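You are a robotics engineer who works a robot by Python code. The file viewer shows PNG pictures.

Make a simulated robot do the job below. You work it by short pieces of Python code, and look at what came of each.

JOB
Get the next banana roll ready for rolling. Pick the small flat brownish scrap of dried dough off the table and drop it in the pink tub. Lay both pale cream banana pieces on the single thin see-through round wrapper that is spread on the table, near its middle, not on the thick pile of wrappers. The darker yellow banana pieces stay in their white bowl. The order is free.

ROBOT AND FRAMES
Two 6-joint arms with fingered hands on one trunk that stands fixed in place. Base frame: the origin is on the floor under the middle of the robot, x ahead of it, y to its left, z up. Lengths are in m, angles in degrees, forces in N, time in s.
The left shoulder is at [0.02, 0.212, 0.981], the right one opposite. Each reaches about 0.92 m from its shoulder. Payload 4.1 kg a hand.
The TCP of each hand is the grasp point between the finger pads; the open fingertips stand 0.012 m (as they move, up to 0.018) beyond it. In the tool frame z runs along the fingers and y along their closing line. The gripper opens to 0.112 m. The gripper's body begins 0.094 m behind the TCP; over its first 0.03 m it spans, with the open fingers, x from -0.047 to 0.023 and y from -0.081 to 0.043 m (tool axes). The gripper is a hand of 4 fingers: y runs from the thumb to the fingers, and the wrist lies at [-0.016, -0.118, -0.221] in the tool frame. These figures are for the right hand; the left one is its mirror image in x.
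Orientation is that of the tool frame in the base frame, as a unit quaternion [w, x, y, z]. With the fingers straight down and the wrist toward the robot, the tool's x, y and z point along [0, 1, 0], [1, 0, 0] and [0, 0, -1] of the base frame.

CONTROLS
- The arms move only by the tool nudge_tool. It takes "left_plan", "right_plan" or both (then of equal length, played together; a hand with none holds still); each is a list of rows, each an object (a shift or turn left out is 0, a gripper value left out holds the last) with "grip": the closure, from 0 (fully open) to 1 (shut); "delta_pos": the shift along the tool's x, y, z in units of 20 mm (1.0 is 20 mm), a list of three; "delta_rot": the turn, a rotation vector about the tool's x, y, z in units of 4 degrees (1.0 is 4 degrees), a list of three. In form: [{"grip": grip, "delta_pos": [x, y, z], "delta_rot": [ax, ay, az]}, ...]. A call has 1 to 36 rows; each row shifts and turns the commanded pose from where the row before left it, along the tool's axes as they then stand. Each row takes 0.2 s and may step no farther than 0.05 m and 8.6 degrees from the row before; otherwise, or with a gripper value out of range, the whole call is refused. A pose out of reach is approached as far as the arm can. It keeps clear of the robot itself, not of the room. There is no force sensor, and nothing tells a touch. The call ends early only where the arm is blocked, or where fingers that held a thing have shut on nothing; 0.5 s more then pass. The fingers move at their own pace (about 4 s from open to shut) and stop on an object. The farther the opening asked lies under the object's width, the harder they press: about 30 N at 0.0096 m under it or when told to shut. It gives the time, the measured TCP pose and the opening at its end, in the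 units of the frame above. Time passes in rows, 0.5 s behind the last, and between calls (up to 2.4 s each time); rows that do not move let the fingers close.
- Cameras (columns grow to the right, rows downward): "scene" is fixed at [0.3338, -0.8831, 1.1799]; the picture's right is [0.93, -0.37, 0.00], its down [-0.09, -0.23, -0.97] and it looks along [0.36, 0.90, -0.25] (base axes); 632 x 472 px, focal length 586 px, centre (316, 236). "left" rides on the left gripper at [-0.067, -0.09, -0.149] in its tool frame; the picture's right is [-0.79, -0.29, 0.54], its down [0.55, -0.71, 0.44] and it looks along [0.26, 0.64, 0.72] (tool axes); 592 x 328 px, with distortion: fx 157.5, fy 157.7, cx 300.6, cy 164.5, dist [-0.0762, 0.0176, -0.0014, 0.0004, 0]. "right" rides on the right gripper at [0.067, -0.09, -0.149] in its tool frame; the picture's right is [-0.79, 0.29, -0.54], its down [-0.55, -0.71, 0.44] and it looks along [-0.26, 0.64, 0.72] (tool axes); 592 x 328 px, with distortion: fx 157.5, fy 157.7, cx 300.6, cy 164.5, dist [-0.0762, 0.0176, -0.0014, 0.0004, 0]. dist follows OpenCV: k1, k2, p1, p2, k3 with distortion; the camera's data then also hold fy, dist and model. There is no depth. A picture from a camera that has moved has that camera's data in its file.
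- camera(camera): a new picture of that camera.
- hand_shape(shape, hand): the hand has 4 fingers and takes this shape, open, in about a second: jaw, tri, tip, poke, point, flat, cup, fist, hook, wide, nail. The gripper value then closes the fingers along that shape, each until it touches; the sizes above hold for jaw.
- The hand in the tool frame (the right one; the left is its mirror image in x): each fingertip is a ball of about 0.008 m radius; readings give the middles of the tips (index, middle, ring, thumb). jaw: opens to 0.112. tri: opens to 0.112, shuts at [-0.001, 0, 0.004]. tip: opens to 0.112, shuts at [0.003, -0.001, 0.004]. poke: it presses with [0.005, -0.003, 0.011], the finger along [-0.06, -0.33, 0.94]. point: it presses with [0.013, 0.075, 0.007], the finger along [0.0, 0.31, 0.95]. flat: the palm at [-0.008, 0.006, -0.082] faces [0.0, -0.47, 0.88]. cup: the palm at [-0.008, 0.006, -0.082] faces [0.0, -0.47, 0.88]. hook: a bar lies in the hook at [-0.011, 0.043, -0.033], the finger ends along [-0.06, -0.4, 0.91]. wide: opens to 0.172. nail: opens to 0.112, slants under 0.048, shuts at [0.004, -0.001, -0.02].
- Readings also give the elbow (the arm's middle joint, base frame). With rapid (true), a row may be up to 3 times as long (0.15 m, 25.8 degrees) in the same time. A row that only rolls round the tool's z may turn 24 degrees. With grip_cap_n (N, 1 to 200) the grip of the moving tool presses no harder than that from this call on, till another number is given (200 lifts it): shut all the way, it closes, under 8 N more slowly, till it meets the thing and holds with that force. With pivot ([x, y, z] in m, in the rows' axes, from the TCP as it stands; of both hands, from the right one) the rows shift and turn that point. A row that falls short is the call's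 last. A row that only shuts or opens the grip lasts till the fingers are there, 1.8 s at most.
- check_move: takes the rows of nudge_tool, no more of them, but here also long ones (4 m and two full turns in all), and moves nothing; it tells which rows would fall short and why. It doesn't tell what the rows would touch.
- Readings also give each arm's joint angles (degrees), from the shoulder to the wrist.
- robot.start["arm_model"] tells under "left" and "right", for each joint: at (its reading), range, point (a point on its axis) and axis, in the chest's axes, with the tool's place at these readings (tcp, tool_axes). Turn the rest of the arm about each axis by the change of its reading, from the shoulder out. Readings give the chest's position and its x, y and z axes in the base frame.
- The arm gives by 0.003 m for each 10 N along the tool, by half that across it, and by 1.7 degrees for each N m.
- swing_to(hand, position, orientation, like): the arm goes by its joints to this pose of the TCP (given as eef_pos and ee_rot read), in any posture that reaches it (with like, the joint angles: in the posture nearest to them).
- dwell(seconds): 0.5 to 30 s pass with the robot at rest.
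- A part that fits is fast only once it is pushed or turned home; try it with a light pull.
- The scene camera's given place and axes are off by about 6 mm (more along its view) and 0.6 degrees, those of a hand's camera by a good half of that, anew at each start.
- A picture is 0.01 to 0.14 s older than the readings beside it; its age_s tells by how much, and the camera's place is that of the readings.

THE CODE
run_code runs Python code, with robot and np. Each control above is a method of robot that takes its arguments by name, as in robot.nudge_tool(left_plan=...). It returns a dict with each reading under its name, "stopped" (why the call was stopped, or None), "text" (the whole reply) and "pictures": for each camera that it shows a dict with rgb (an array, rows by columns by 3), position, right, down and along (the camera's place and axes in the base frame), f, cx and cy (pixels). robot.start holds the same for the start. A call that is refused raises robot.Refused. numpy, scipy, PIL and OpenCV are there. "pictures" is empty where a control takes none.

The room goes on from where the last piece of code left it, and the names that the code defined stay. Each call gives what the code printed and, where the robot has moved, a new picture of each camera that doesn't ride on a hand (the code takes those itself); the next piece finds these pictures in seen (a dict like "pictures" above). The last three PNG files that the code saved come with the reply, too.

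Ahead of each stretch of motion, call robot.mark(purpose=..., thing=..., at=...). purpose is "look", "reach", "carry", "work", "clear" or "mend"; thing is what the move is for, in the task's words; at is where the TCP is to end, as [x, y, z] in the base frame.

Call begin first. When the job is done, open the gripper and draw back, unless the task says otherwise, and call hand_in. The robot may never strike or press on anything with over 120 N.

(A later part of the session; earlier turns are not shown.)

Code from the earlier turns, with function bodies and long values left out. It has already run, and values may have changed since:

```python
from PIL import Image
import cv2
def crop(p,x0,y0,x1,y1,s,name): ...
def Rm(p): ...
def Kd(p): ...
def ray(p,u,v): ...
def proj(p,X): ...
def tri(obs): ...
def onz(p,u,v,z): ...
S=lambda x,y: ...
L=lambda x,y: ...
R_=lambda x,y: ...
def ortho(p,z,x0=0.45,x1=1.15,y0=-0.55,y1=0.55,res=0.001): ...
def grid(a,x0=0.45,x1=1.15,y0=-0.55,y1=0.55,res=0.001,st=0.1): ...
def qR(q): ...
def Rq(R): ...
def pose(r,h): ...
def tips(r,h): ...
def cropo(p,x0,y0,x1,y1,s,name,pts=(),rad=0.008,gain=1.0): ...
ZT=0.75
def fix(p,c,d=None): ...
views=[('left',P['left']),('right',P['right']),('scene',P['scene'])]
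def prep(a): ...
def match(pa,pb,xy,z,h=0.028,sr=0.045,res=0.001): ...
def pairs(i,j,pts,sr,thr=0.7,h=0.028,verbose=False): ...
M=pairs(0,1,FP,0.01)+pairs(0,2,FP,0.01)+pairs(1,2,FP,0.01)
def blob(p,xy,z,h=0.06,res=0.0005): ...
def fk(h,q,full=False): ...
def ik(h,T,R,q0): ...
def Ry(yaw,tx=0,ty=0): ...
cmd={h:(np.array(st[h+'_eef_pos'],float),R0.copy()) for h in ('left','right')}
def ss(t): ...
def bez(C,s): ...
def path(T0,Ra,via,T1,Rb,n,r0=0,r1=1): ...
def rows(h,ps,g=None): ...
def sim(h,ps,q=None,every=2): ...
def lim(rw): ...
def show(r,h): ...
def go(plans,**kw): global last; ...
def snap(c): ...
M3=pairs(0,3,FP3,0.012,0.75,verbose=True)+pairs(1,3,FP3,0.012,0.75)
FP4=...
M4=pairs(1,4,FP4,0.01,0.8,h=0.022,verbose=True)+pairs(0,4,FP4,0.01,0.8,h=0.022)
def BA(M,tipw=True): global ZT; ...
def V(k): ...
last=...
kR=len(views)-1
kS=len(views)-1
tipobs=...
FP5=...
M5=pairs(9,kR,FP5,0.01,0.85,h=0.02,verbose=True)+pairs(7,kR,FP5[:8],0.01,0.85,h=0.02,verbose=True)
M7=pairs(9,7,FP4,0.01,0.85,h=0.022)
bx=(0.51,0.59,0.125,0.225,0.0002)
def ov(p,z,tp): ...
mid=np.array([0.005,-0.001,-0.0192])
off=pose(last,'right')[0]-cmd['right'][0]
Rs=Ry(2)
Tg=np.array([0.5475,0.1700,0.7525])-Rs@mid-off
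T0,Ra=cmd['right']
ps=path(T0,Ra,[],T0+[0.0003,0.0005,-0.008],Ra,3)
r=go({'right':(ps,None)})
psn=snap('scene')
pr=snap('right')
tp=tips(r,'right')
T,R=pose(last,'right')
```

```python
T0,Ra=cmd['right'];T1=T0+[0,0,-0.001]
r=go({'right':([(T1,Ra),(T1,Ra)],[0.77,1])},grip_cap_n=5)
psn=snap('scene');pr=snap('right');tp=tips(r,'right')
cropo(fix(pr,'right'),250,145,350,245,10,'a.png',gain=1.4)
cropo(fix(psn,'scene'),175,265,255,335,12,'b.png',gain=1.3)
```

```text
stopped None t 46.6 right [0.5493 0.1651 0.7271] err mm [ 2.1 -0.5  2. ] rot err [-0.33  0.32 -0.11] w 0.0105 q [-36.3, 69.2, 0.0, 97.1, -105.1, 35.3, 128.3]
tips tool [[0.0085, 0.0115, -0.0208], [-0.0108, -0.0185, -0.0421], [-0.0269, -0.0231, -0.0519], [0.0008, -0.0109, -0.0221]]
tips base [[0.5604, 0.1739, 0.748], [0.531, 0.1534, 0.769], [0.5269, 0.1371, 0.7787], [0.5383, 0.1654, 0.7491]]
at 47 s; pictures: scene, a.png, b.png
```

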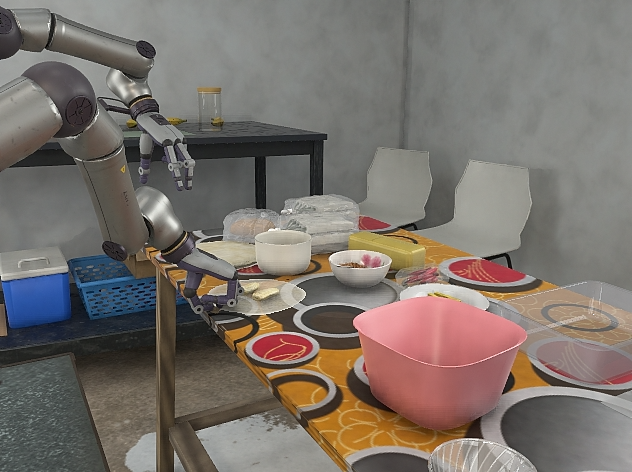

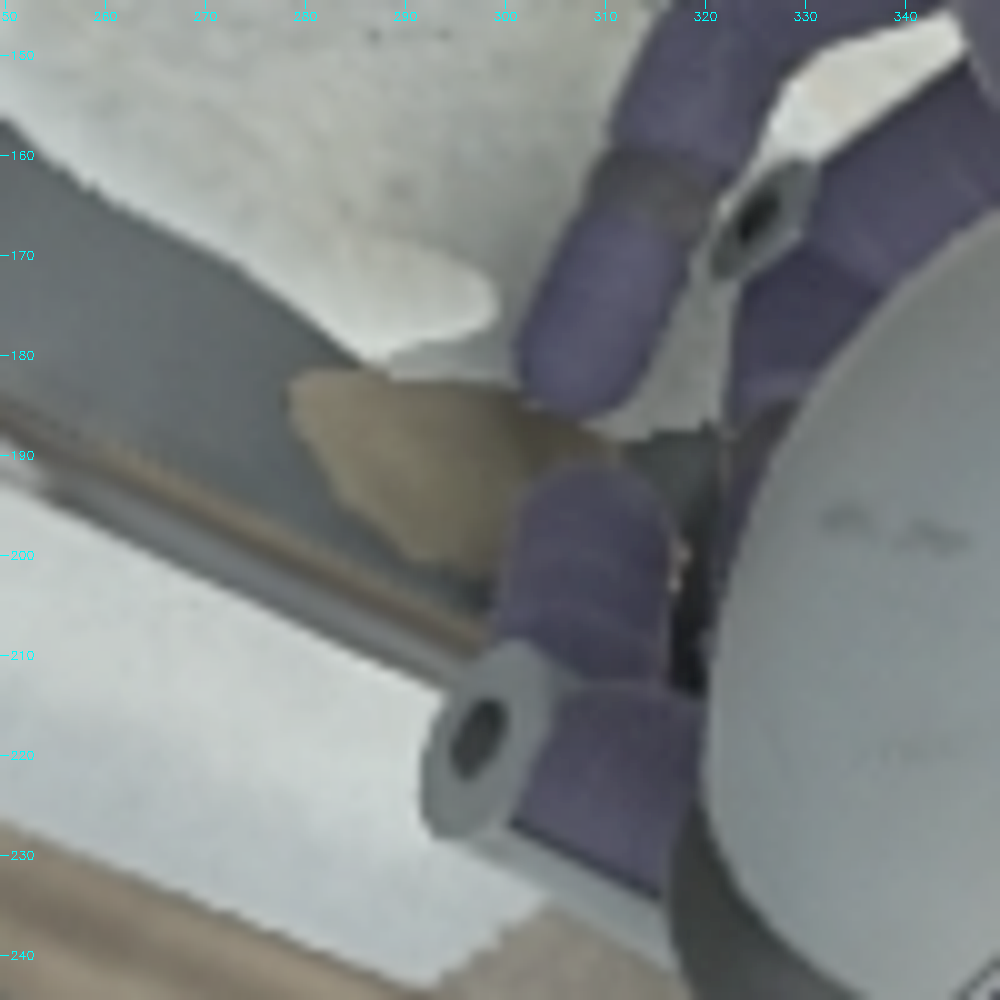

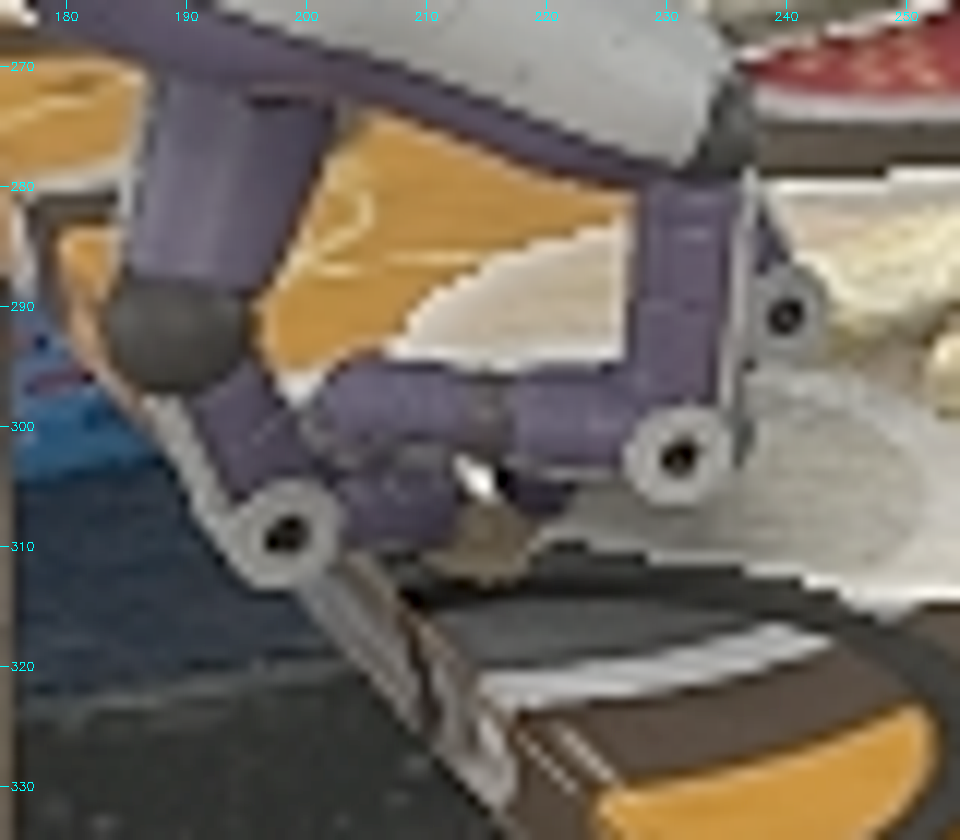

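```python
print(robot.check_move(right_plan=[{'delta_pos':[0,0,0]}])['text'])
psn=snap('scene');pr=snap('right');pl=snap('left')
cropo(fix(pr,'right'),265,160,335,225,15,'a.png',gain=1.6)
u=proj(fix(pl,'left'),np.array([0.548,0.17,0.745]))[0].astype(int)
cropo(fix(pl,'left'),u[0]-30,u[1]-25,u[0]+25,u[1]+25,16,'b.png',gain=1.4)
Image.fromarray(np.hstack([ov(p,ZT+0.001,tp[[0,3]]) for p in (fix(pr,'right'),V(kR))])).save('c.png')
```

```text
every row is in reach
right fingertips at the last pose, as now bent (base frame): [[0.559, 0.174, 0.746], [0.529, 0.154, 0.769], [0.524, 0.138, 0.779], [0.538, 0.166, 0.747]]
at 47 s; pictures: scene, a.png, b.png, c.png
```

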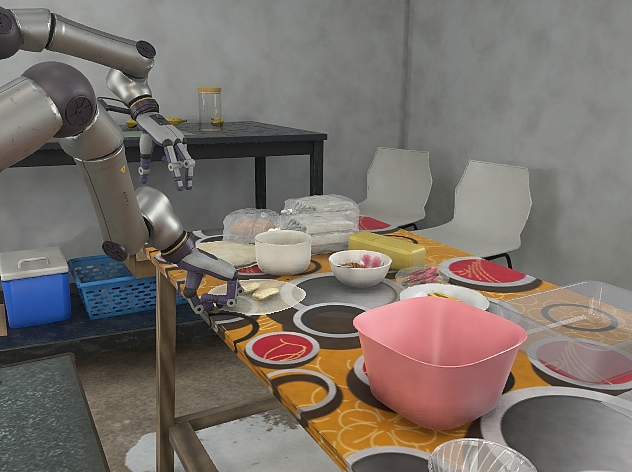

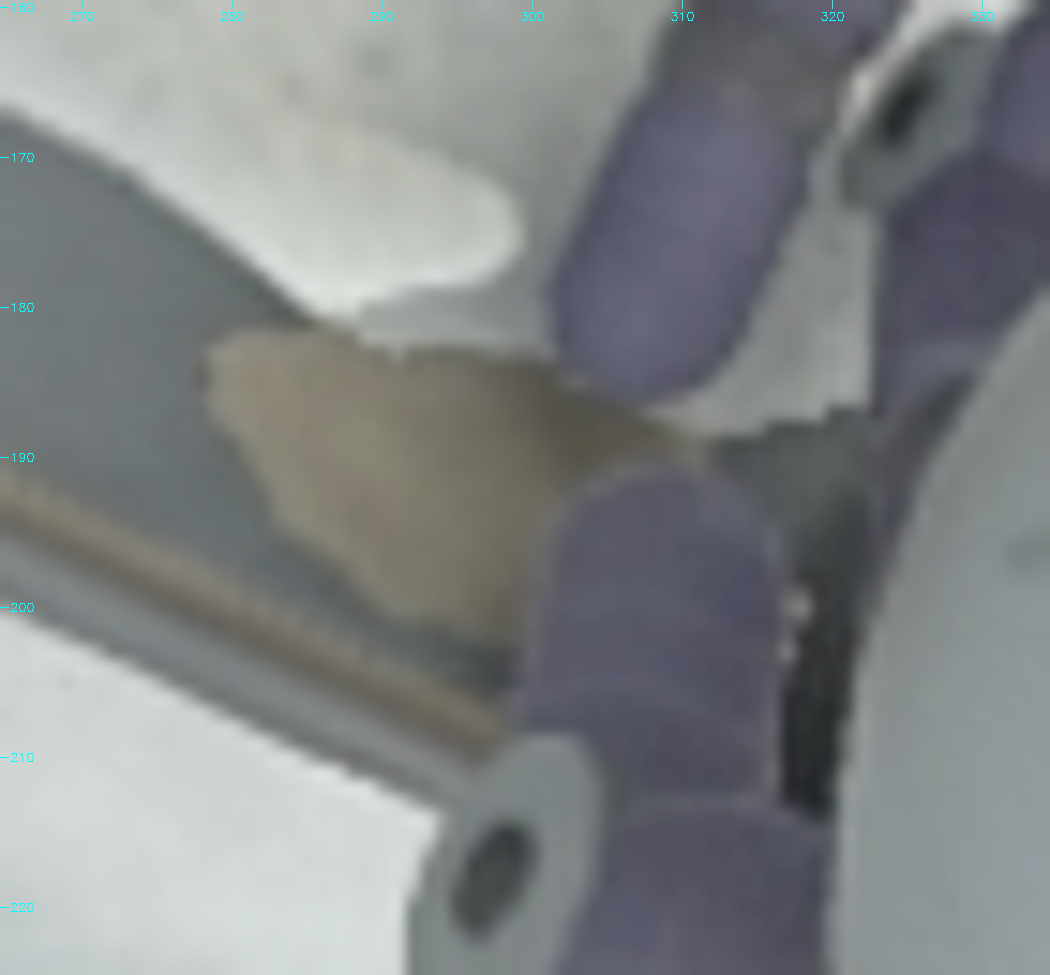

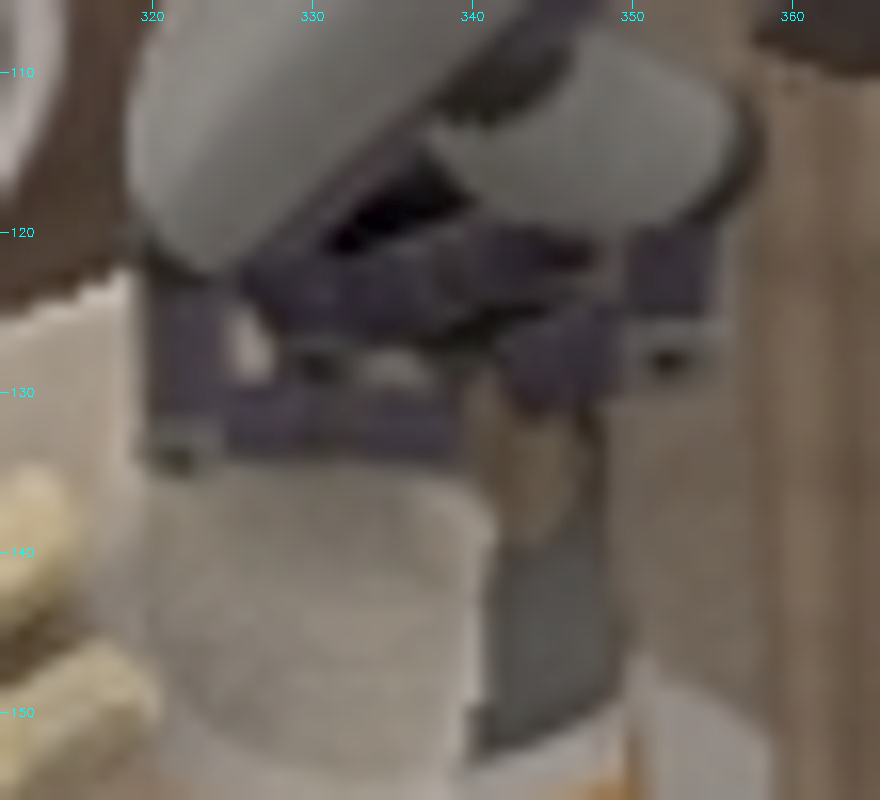

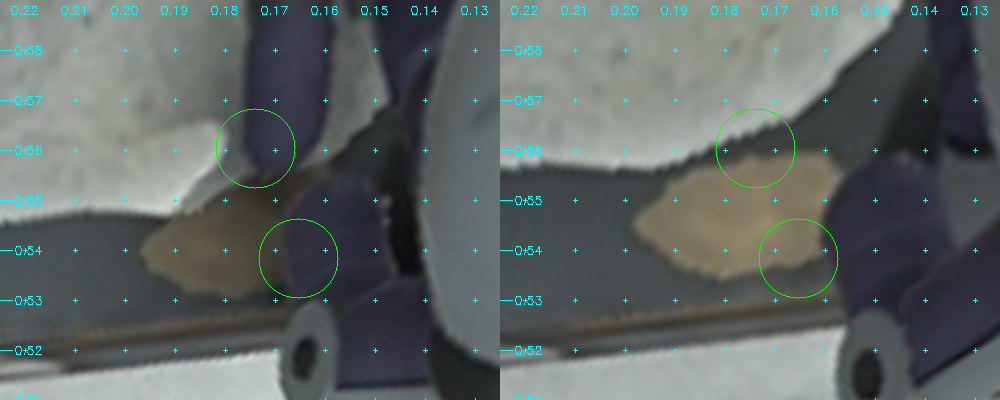

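```python
robot.mark(purpose='carry',thing='scrap of dried dough',at=[0.75,-0.265,0.88])
T0,Ra=cmd['right']
r=go({'right':([(T0+[0,0,0.005],Ra),(T0+[0,0,0.013],Ra)],None)})
psn=snap('scene');pr=snap('right');tp=tips(r,'right')
cropo(fix(pr,'right'),250,145,350,245,10,'a.png',gain=1.4)
cropo(fix(psn,'scene'),175,265,255,335,12,'b.png',gain=1.3)
Image.fromarray(np.hstack([ov(p,ZT+0.001,tp[[0,3]]) for p in (fix(pr,'right'),fix(psn,'scene'))])).save('c.png')
```

```text
stopped None t 47.6 right [0.5466 0.1652 0.7369] err mm [-0.6 -0.4 -1.2] rot err [-0.    0.16 -0.11] w 0.0068 q [-37.0, 68.2, 0.0, 97.5, -103.3, 35.3, 126.8]
tips tool [[0.0075, 0.0111, -0.0195], [-0.0109, -0.0187, -0.0445], [-0.0268, -0.0225, -0.0546], [0.0013, -0.0089, -0.0205]]
tips base [[0.5574, 0.173, 0.7564], [0.5283, 0.1535, 0.7814], [0.5251, 0.1374, 0.7914], [0.5377, 0.1661, 0.7574]]
at 48 s; pictures: scene, a.png, b.png, c.png
```

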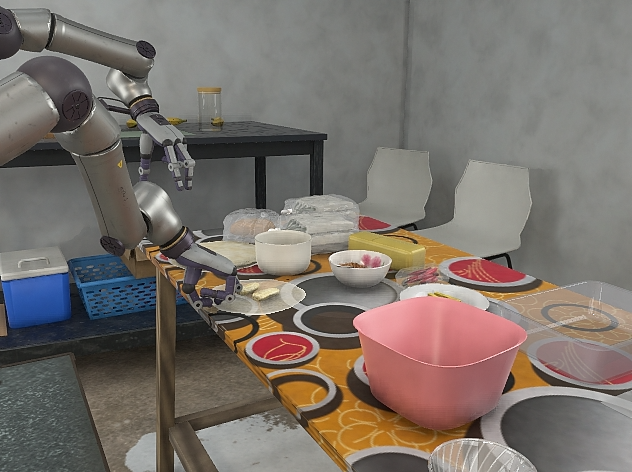

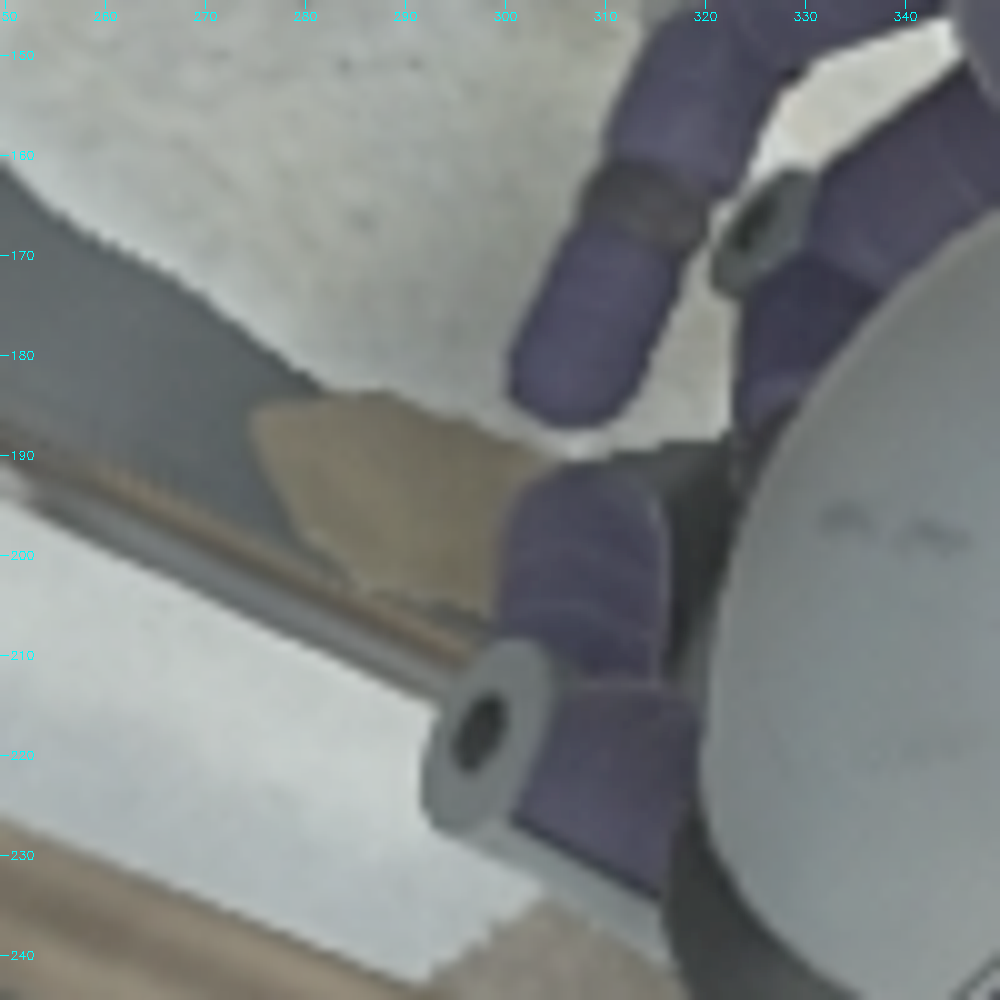

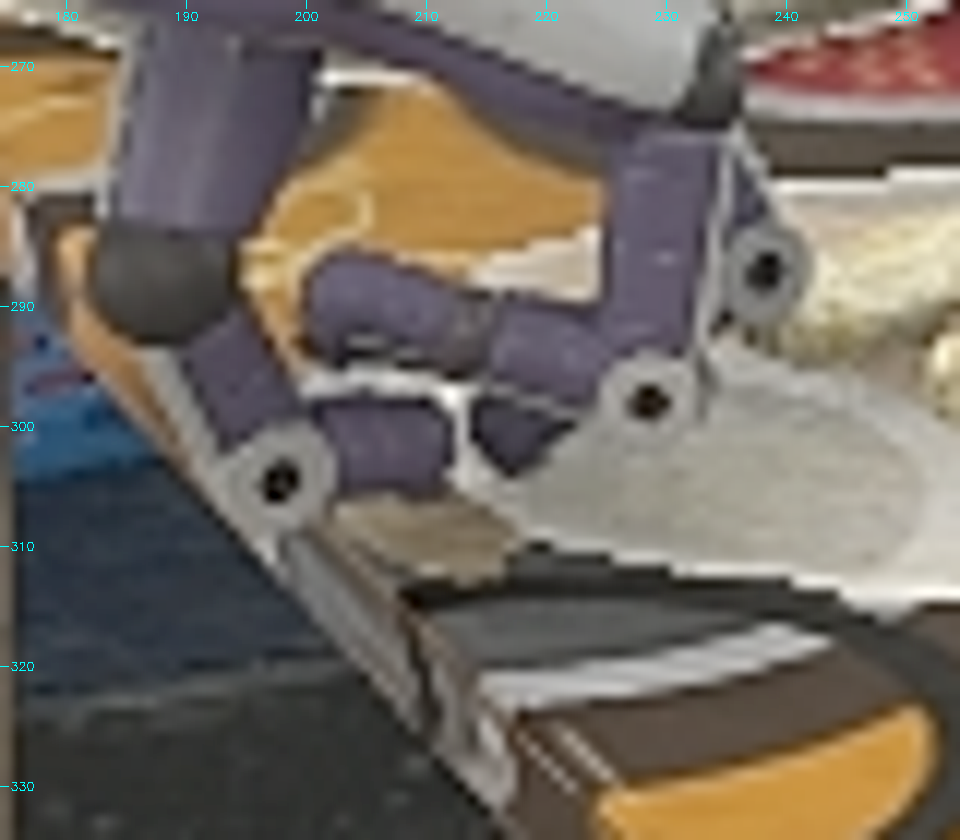

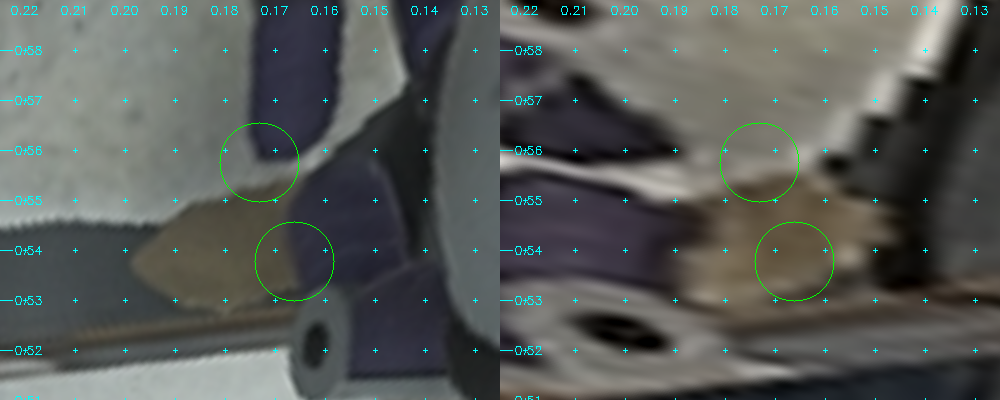

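```python
c=robot.check_move(right_plan=[{'delta_pos':[0,0,0]}]);print(c['text'],c.keys())
psn=snap('scene');pr=snap('right');pl=snap('left')
cropo(fix(pr,'right'),265,160,335,225,15,'a.png',tp[[0,3]],gain=1.6)
cropo(fix(psn,'scene'),192,285,237,320,24,'b.png',tp[[0,3]],gain=1.5)
cropo(V(2),192,285,237,320,24,'c.png',gain=1.2)
# thickness from parallax of the untouched scrap
def sblob(p,z):
    bx=(0.525,0.57,0.14,0.205,0.0002);a=ortho(p,z,*bx).astype(float)
    sc=(a[...,0]-a[...,2]); th=0.5*(np.percentile(sc,85)+np.percentile(sc,25))
    m=cv2.morphologyEx((sc>th).astype('u1'),cv2.MORPH_OPEN,np.ones((9,9),'u1'))
    n,l,stt,ce=cv2.connectedComponentsWithStats(m);k=l[112,160]
    c=np.array([bx[1]-ce[k][1]*bx[4],bx[3]-ce[k][0]*bx[4]]);return c,stt[k]
o=[]
for k in (0,1,2,4,7,9):
    c,stt=sblob(V(k),ZT);print(k,c.round(4),stt[2:4]*0.2);o.append((V(k),*proj(V(k),np.r_[c,ZT])[0]))
print(tri(o),ZT)
```

```text
every row is in reach
right fingertips at the last pose, as now bent (base frame): [[0.555, 0.173, 0.757], [0.531, 0.154, 0.775], [0.526, 0.138, 0.785], [0.539, 0.166, 0.758]] dict_keys(['stopped', 'text', 'every row is in reach', 'right fingertips at the last pose, as now bent (base frame)', 'pictures'])
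0 [0.5467 0.1728] [47.  24.6]
1 [0.5467 0.1728] [49.6 24.4]
2 [0.5465 0.1744] [50.6 24. ]
4 [0.5464 0.1724] [50.  24.4]
7 [0.5472 0.1727] [49.8 24.4]
9 [0.5473 0.1727] [49.2 24.4]
(array([0.54672741, 0.17272678, 0.7396792 ]), [0.0002, 0.0002, 0.0006, 0.0003, 0.0005, 0.0005]) 0.7392727785069583
at 48 s; pictures: scene, a.png, b.png, c.png
```

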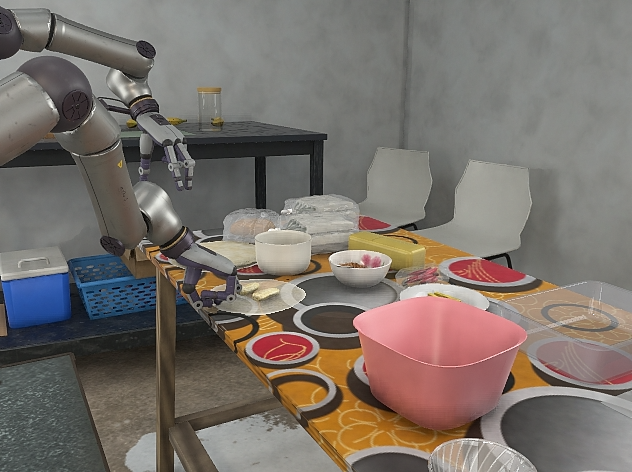

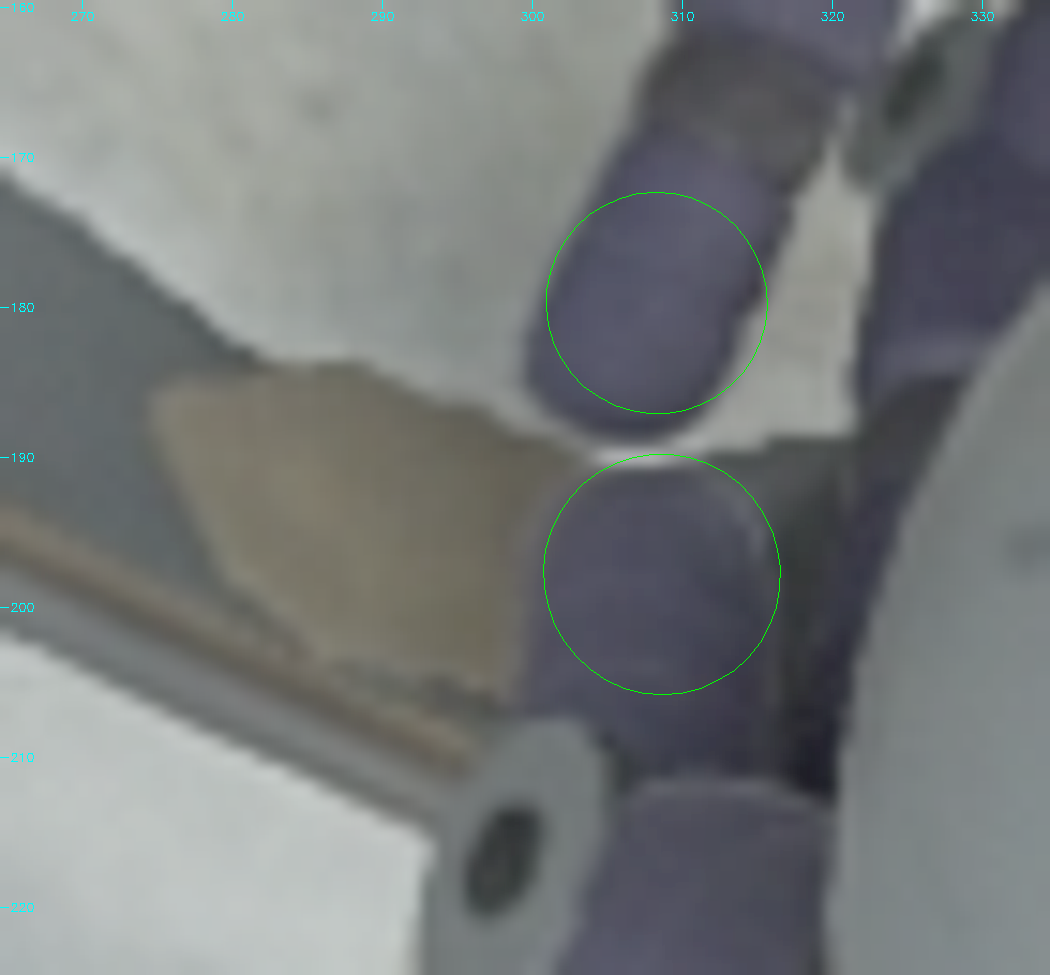

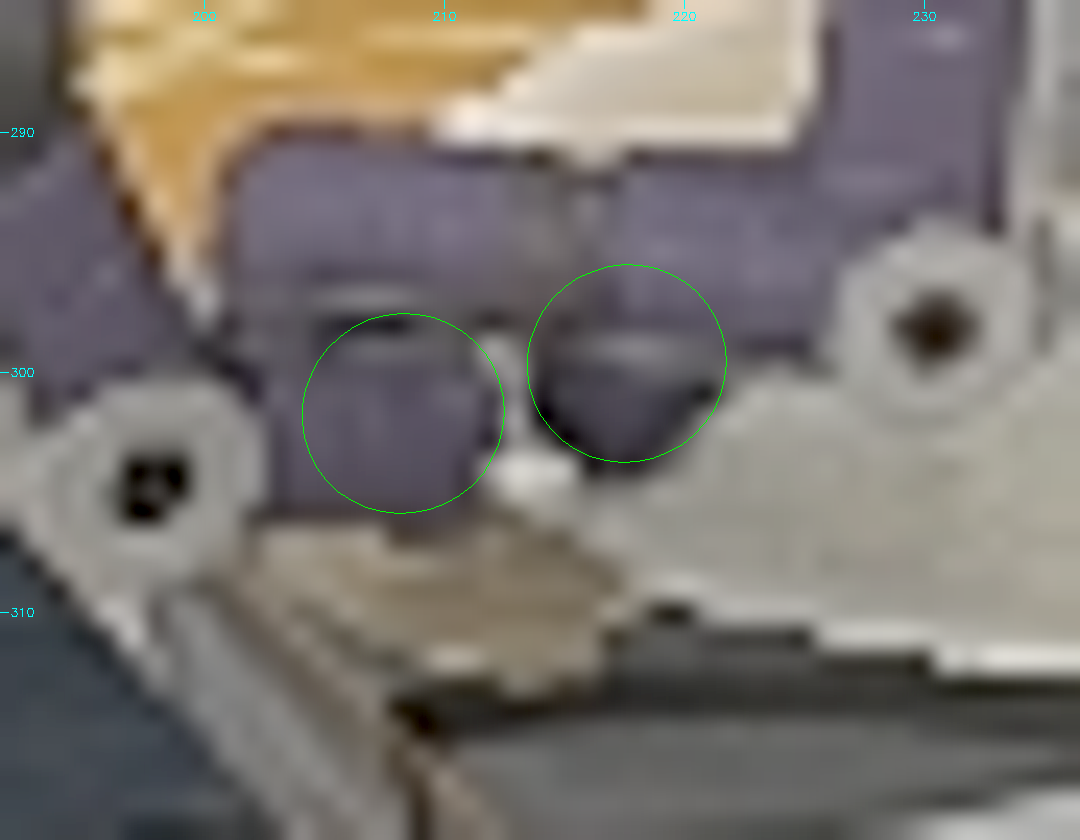

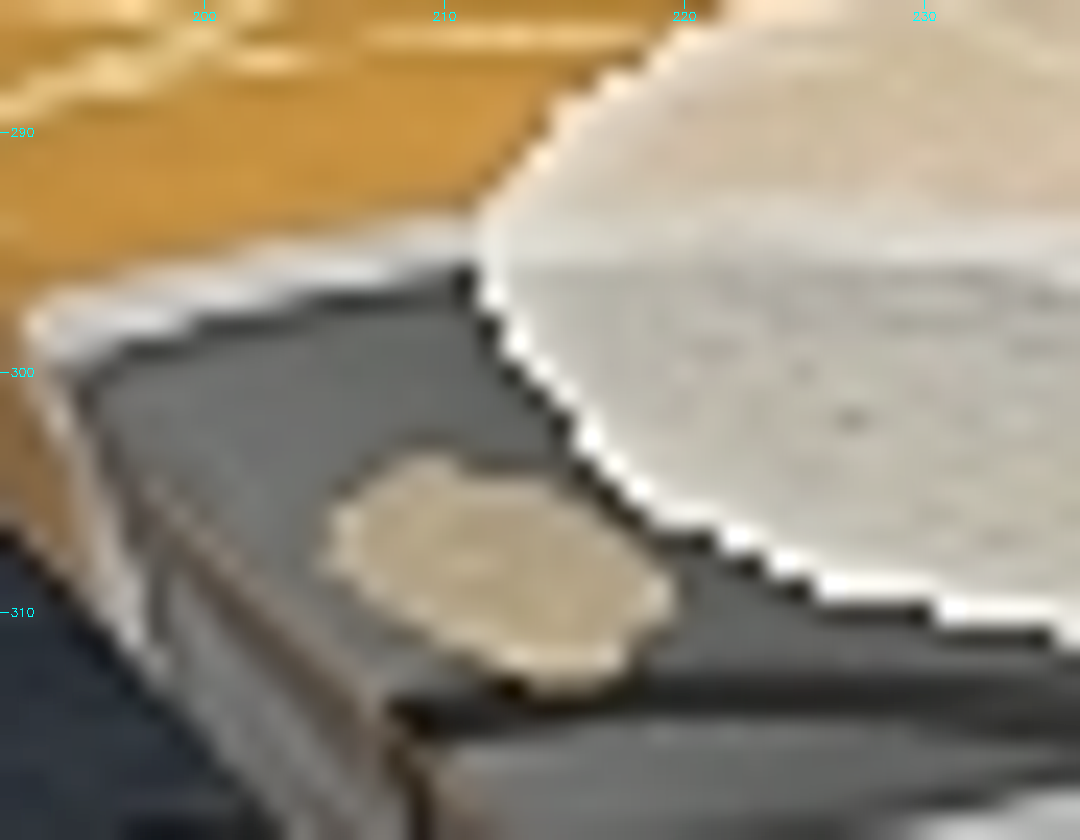

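```python
views.append(('right',pr));kR2=len(views)-1
print('bench corner',tri([(V(8),868/2-.5,58/2-.5),(V(1),565/2-.5,700/2-.5)]),tri([(V(8),786/2-.5,95/2-.5),(V(1),576/2-.5,594/2-.5),(V(4),734/2-.5,82/2-.5)]))
print('tray corner',tri([(V(8),795/2-.5,126/2-.5),(V(1),483/2-.5,570/2-.5),(V(4),772/2-.5,88/2-.5)]),tri([(V(8),824/2-.5,205/2-.5),(V(1),340/2-.5,538/2-.5),(V(4),858/2-.5,170/2-.5)]))
zb=tri([(V(8),786/2-.5,95/2-.5),(V(1),576/2-.5,594/2-.5),(V(4),734/2-.5,82/2-.5)])[0][2]
b2x=(-0.1,0.7,-0.6,0.6,0.002)
Image.fromarray(np.hstack([grid(ortho(p,zb,*b2x),*b2x,0.1) for p in (V(8),V(2))])).save('a.png')
q=np.array(last['right_joint angles'])
for th in (10,20,30,40,50,55,60,65,70):
    R=Ry(6,-th);q,e=ik('right',np.array([0.525,0.17,0.735]),R,q);pts=fk('right',q,True)[2]
    print(th,R[:,1].round(2),R[:,2].round(2),q.round(0),round(e,4),'elbow',pts[3].round(3),'wrist',pts[5].round(3),'cam',(np.array([0.525,0.17,0.735])+R@[0.067,-0.09,-0.149]).round(3))
bx=(0.50,0.58,0.125,0.225,0.0002)
Image.fromarray(np.vstack([np.hstack([ov(p,ZT+0.0004,[]) for p in pp]) for pp in ((V(kR2),fix(psn,'scene')),(V(4),V(kR)))])).save('b.png')
cropo(V(kR),60,60,310,240,5,'c.png',gain=1.5)
```

```text
bench corner (array([ 0.22576038, -0.66093659,  0.44746116]), [0.0123, 0.0123]) (array([ 0.41315316, -0.59613058,  0.48052478]), [0.005, 0.0029, 0.0046])
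tray corner (array([ 0.39567719, -0.34811102,  0.55187038]), [0.0097, 0.0043, 0.009]) (array([ 0.35890753, -0.10545129,  0.51623497]), [0.0046, 0.0051, 0.0044])
10 [0.98 0.1  0.17] [ 0.17  0.02 -0.98] [ -37.   68.    0.  107. -127.   45.  147.] 0.0 elbow [ 0.307 -0.047  1.155] wrist [0.373 0.137 0.932] cam [0.404 0.225 0.866]
20 [0.93 0.1  0.34] [ 0.34  0.04 -0.94] [ -37.   70.    0.  111. -136.   58.  157.] 0.0 elbow [ 0.31  -0.038  1.14 ] wrist [0.341 0.134 0.903] cam [0.383 0.222 0.844]
30 [0.86 0.09 0.5 ] [ 0.5   0.05 -0.87] [ -37.   75.    0.  113. -142.   72.  163.] 0.0 elbow [ 0.314 -0.026  1.117] wrist [0.315 0.131 0.868] cam [0.366 0.221 0.819]
40 [0.76 0.08 0.64] [ 0.64  0.07 -0.77] [ -37.   80.    0.  113. -146.   86.  167.] 0.0 elbow [ 0.319 -0.014  1.085] wrist [0.295 0.129 0.829] cam [0.354 0.219 0.791]
50 [0.64 0.07 0.77] [ 0.76  0.08 -0.64] [ -36.   86.    0.  110. -149.   99.  168.] 0.0 elbow [ 0.324 -0.005  1.046] wrist [0.282 0.128 0.787] cam [0.347 0.219 0.762]
55 [0.57 0.06 0.82] [ 0.81  0.09 -0.57] [ -35.   89.    0.  108. -150.  105.  169.] 0.0 elbow [ 0.327 -0.002  1.024] wrist [0.279 0.128 0.765] cam [0.345 0.218 0.747]
60 [0.5  0.05 0.87] [ 0.86  0.09 -0.5 ] [ -34.   92.    0.  106. -153.  111.  168.] 0.0 elbow [ 0.329 -0.002  1.002] wrist [0.277 0.127 0.743] cam [0.345 0.218 0.732]
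65 [0.42 0.04 0.91] [ 0.9   0.09 -0.42] [ -33.   95.    0.  102. -155.  115.  167.] 0.0094 elbow [ 0.33  -0.002  0.981] wrist [0.278 0.128 0.724] cam [0.346 0.219 0.716]
70 [0.34 0.04 0.94] [ 0.93  0.1  -0.34] [ -32.   96.    0.  101. -155.  115.  167.] 0.0913 elbow [ 0.33  -0.002  0.978] wrist [0.28  0.129 0.721] cam [0.348 0.219 0.701]
at 48 s; pictures: a.png, b.png, c.png
```

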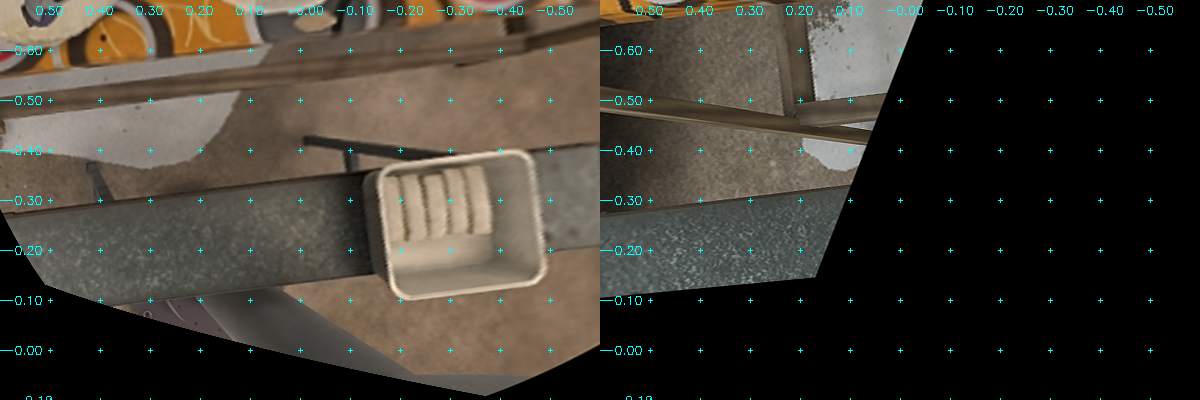

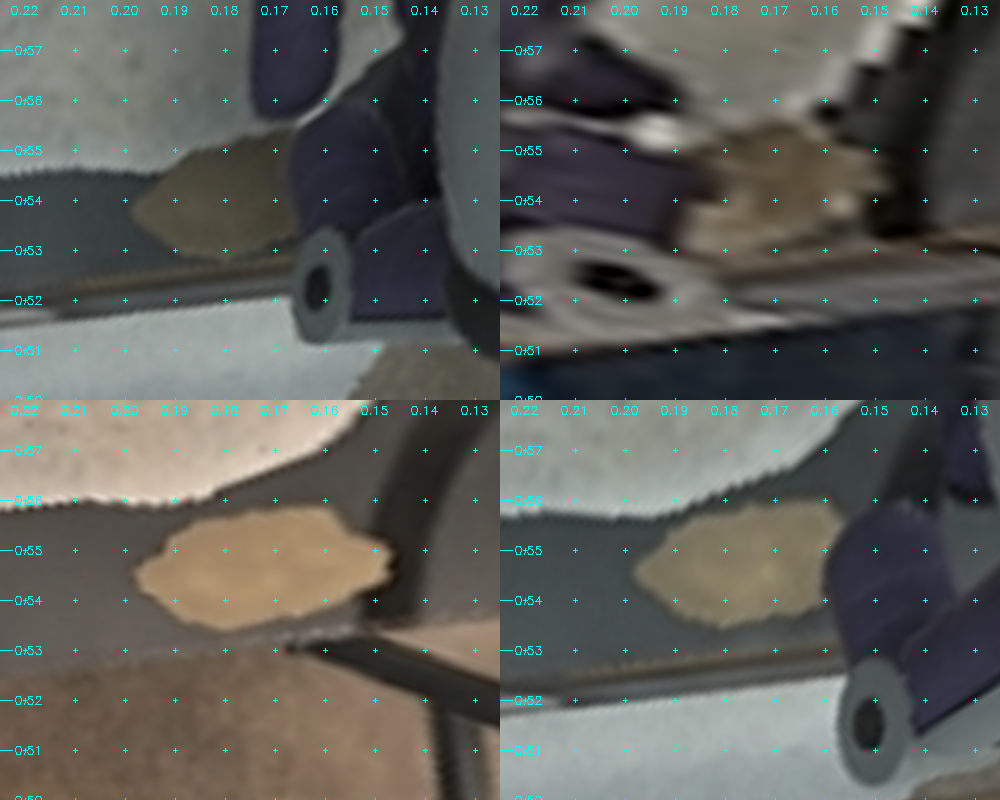

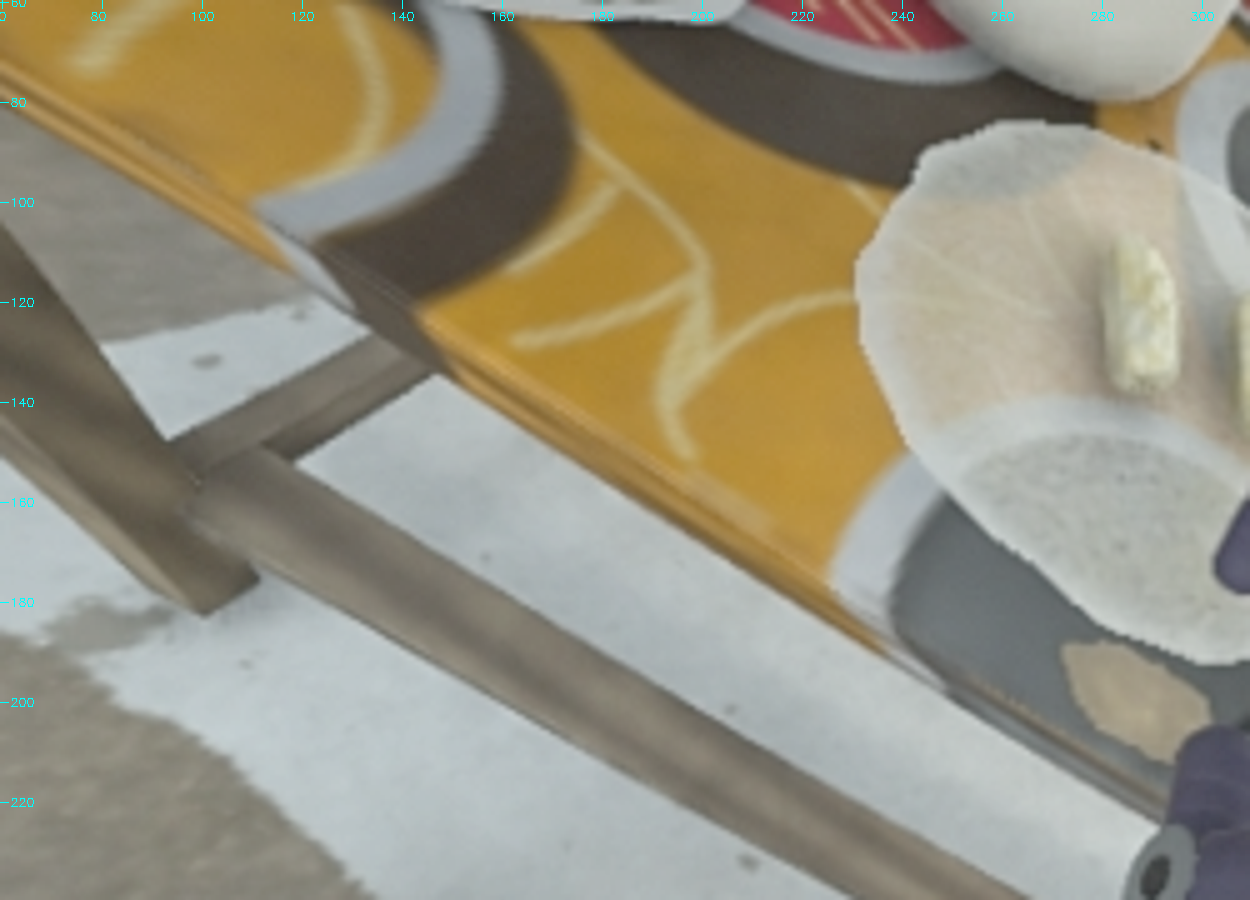

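```python
TH=58;YW=9;Re=Ry(YW,-TH)
T0,Ra=cmd['right']
ps=path(T0,Ra,[T0+[0,0,0.03]],np.array([0.518,0.169,0.775]),Re,13,0.1,1)
lim(rows('right',ps));sim('right',ps,every=4)
c=robot.check_move(right_plan=rows('right',ps+[(np.array([0.528,0.17,0.728]),Re)]))['text'];print(c)
if c.startswith('every row'):
    robot.mark(purpose='mend',thing='scrap of dried dough',at=[0.528,0.17,0.73])
    r=go({'right':(ps,None)},grip_cap_n=10)
    last=robot.hand_shape(shape='tri',hand='right');show(last,'right')
    psn=snap('scene');pr=snap('right');pl=snap('left')
    Image.fromarray(pr['rgb']).resize((1184,656),Image.LANCZOS).save('a.png')
    Image.fromarray(np.vstack([np.hstack([ov(p,ZT+0.0004,[]) for p in pp]) for pp in ((fix(pl,'left'),fix(psn,'scene')),(V(8),V(2)))])).save('b.png')
```

```text
max step 0.005945902706507349 7.44016298331131
0 [0.547 0.166 0.739] [ -37.   68.    0.   97. -102.   35.  126.] 0.0 elbow [ 0.31 -0.04  1.15]
4 [0.544 0.166 0.755] [ -37.   67.    0.  106. -127.   48.  148.] 0.0 elbow [ 0.31 -0.05  1.16]
8 [0.529 0.168 0.771] [ -37.   76.    0.  116. -147.   87.  167.] 0.0 elbow [ 0.32 -0.03  1.11]
12 [0.518 0.169 0.775] [ -34.   85.    0.  114. -154.  108.  168.] 0.0 elbow [ 0.33 -0.01  1.05]
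every row is in reach
right fingertips at the last pose, as now bent (base frame): [[0.516, 0.175, 0.745], [0.49, 0.153, 0.733], [0.482, 0.135, 0.734], [0.507, 0.167, 0.732]]
stopped stopped in row 1 (right hand): the held thing left the tool; the commanded pose is now the measured one t 48.1 right [0.5468 0.1652 0.7373] err mm [ 28.8  -3.8 -37.7] rot err [57.91 -3.34  6.38] w 0.0 q [-37.0, 68.2, 0.0, 97.4, -103.3, 35.3, 126.8]
tips tool [[0.0071, 0.0052, -0.0188], [-0.0112, -0.0164, -0.0348], [-0.0279, -0.0205, -0.0465], [0.0009, -0.0074, -0.0204]]
tips base [[0.5517, 0.1724, 0.7561], [0.5308, 0.1533, 0.7721], [0.5273, 0.1364, 0.7837], [0.5394, 0.1658, 0.7577]]
time_s: 48.1
left_eef_pos: [0.499, 0.4216, 0.9529]
left_ee_rot: [0.0, 0.954, 0.301, -0.002]
left_grip_width: 0.1074
left_shape: tri
left_fingertips: [[-0.0119, 0.0629, 0.0046], [0.0122, 0.0642, 0.0033], [0.0269, -0.0211, -0.0448], [-0.0002, -0.0635, 0.0019]]
left_joint angles: [21.4, 26.8, 0.0, 71.9, 19.1, 67.3, -85.2]
left_elbow: [0.2066, 0.3874, 1.2518]
right_eef_pos: [0.5468, 0.1652, 0.7373]
right_ee_rot: [-0.001, 0.694, 0.72, 0.001]
right_grip_width: 0.0
right_shape: nail
right_fingertips: [[0.0071, 0.0052, -0.0188], [-0.0112, -0.0164, -0.0348], [-0.0279, -0.0205, -0.0465], [0.0009, -0.0074, -0.0204]]
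right_joint angles: [-37.0, 68.2, 0.0, 97.4, -103.3, 35.3, 126.8]
right_elbow: [0.3098, -0.0445, 1.1526]
right joints allow a turn about the tool's z of: [60.0, -40.0]
chest position: [0.0005, -0.0007, 0.9805]
chest axes: [[1.0, 0.0, 0.0], [0.0, 1.0, 0.0], [0.0, 0.0, 1.0]]
stopped in row 1 (right hand): the held thing left the tool; the commanded pose is now the measured one
stopped None t 49.0 right [0.5485 0.1676 0.7507] err mm [ 30.5  -1.4 -24.3] rot err [55.96 -3.01  6.15] w 0.0962 q [-37.4, 67.0, 0.0, 98.2, -105.1, 36.2, 128.4]
tips tool [[0.0119, 0.0596, 0.0037], [-0.011, 0.0456, 0.0034], [-0.0267, -0.0222, -0.0459], [-0.0002, -0.0588, 0.0024]]
tips base [[0.6076, 0.182, 0.7491], [0.5946, 0.1586, 0.7488], [0.5259, 0.1396, 0.7956], [0.4899, 0.1649, 0.7463]]
at 49 s; pictures: scene, a.png, b.png
```

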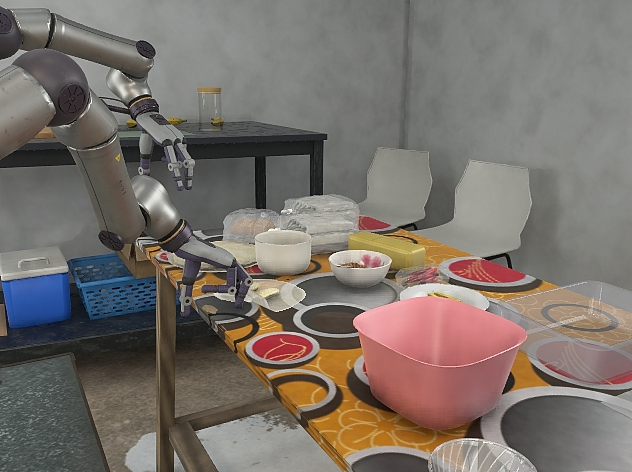

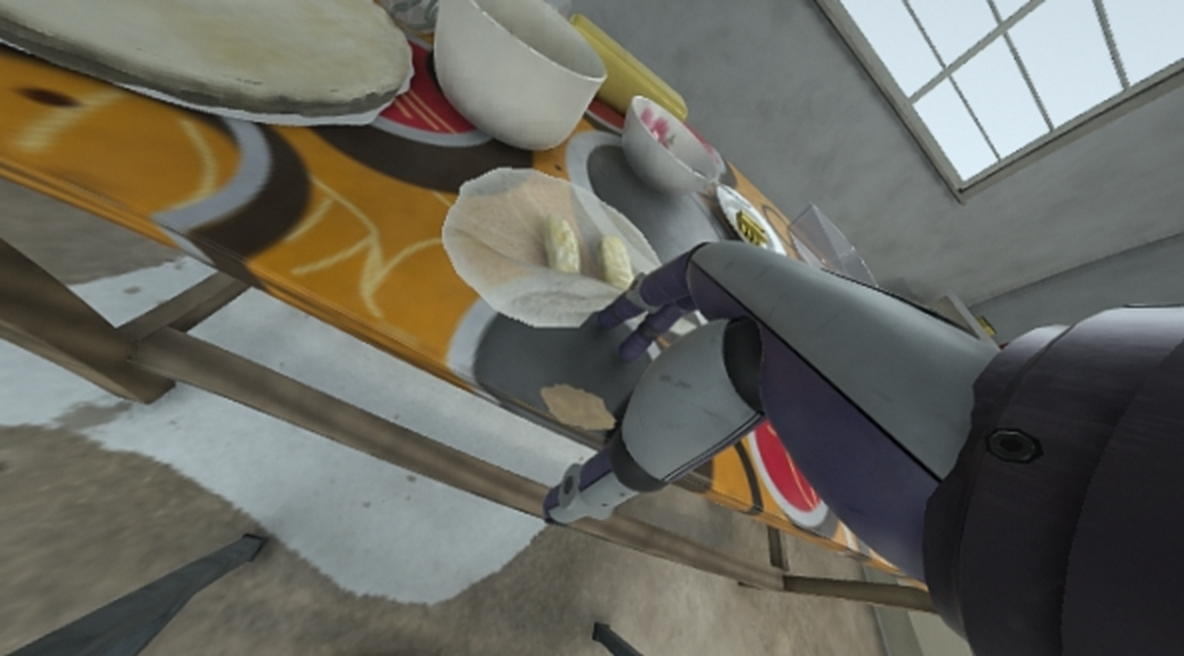

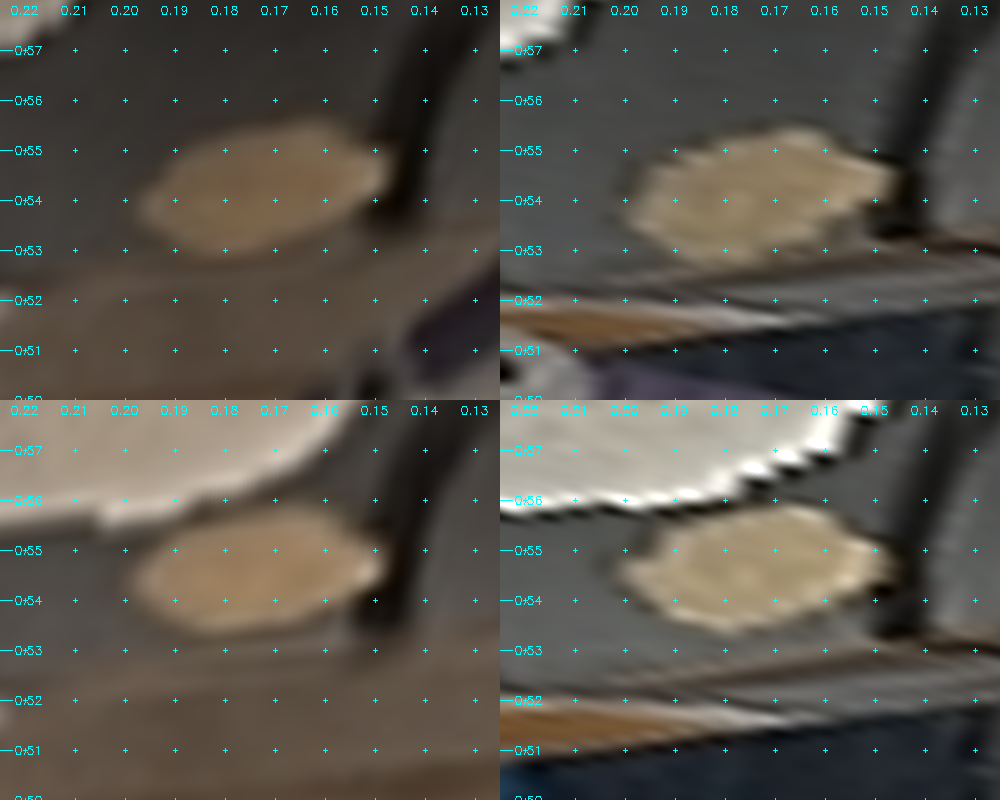

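```python
psn=snap('scene');pr=snap('right');pl=snap('left')
print(robot.check_move(right_plan=[{'delta_pos':[0,0,0]}])['text'])
cropo(fix(pr,'right'),210,75,360,220,7,'a.png',gain=1.3)
cropo(fix(psn,'scene'),190,250,320,330,9,'b.png',gain=1.0)
b3=(0.5,0.78,0.08,0.34,0.0005)
Image.fromarray(np.hstack([grid(ortho(p,ZT+0.001,*b3),*b3,0.02) for p in (fix(pl,'left'),fix(pr,'right'))])).save('c.png')
```

```text
every row is in reach
right fingertips at the last pose, as now bent (base frame): [[0.611, 0.18, 0.734], [0.623, 0.157, 0.734], [0.526, 0.137, 0.782], [0.483, 0.163, 0.735]]
at 50 s; pictures: scene, a.png, b.png, c.png
```

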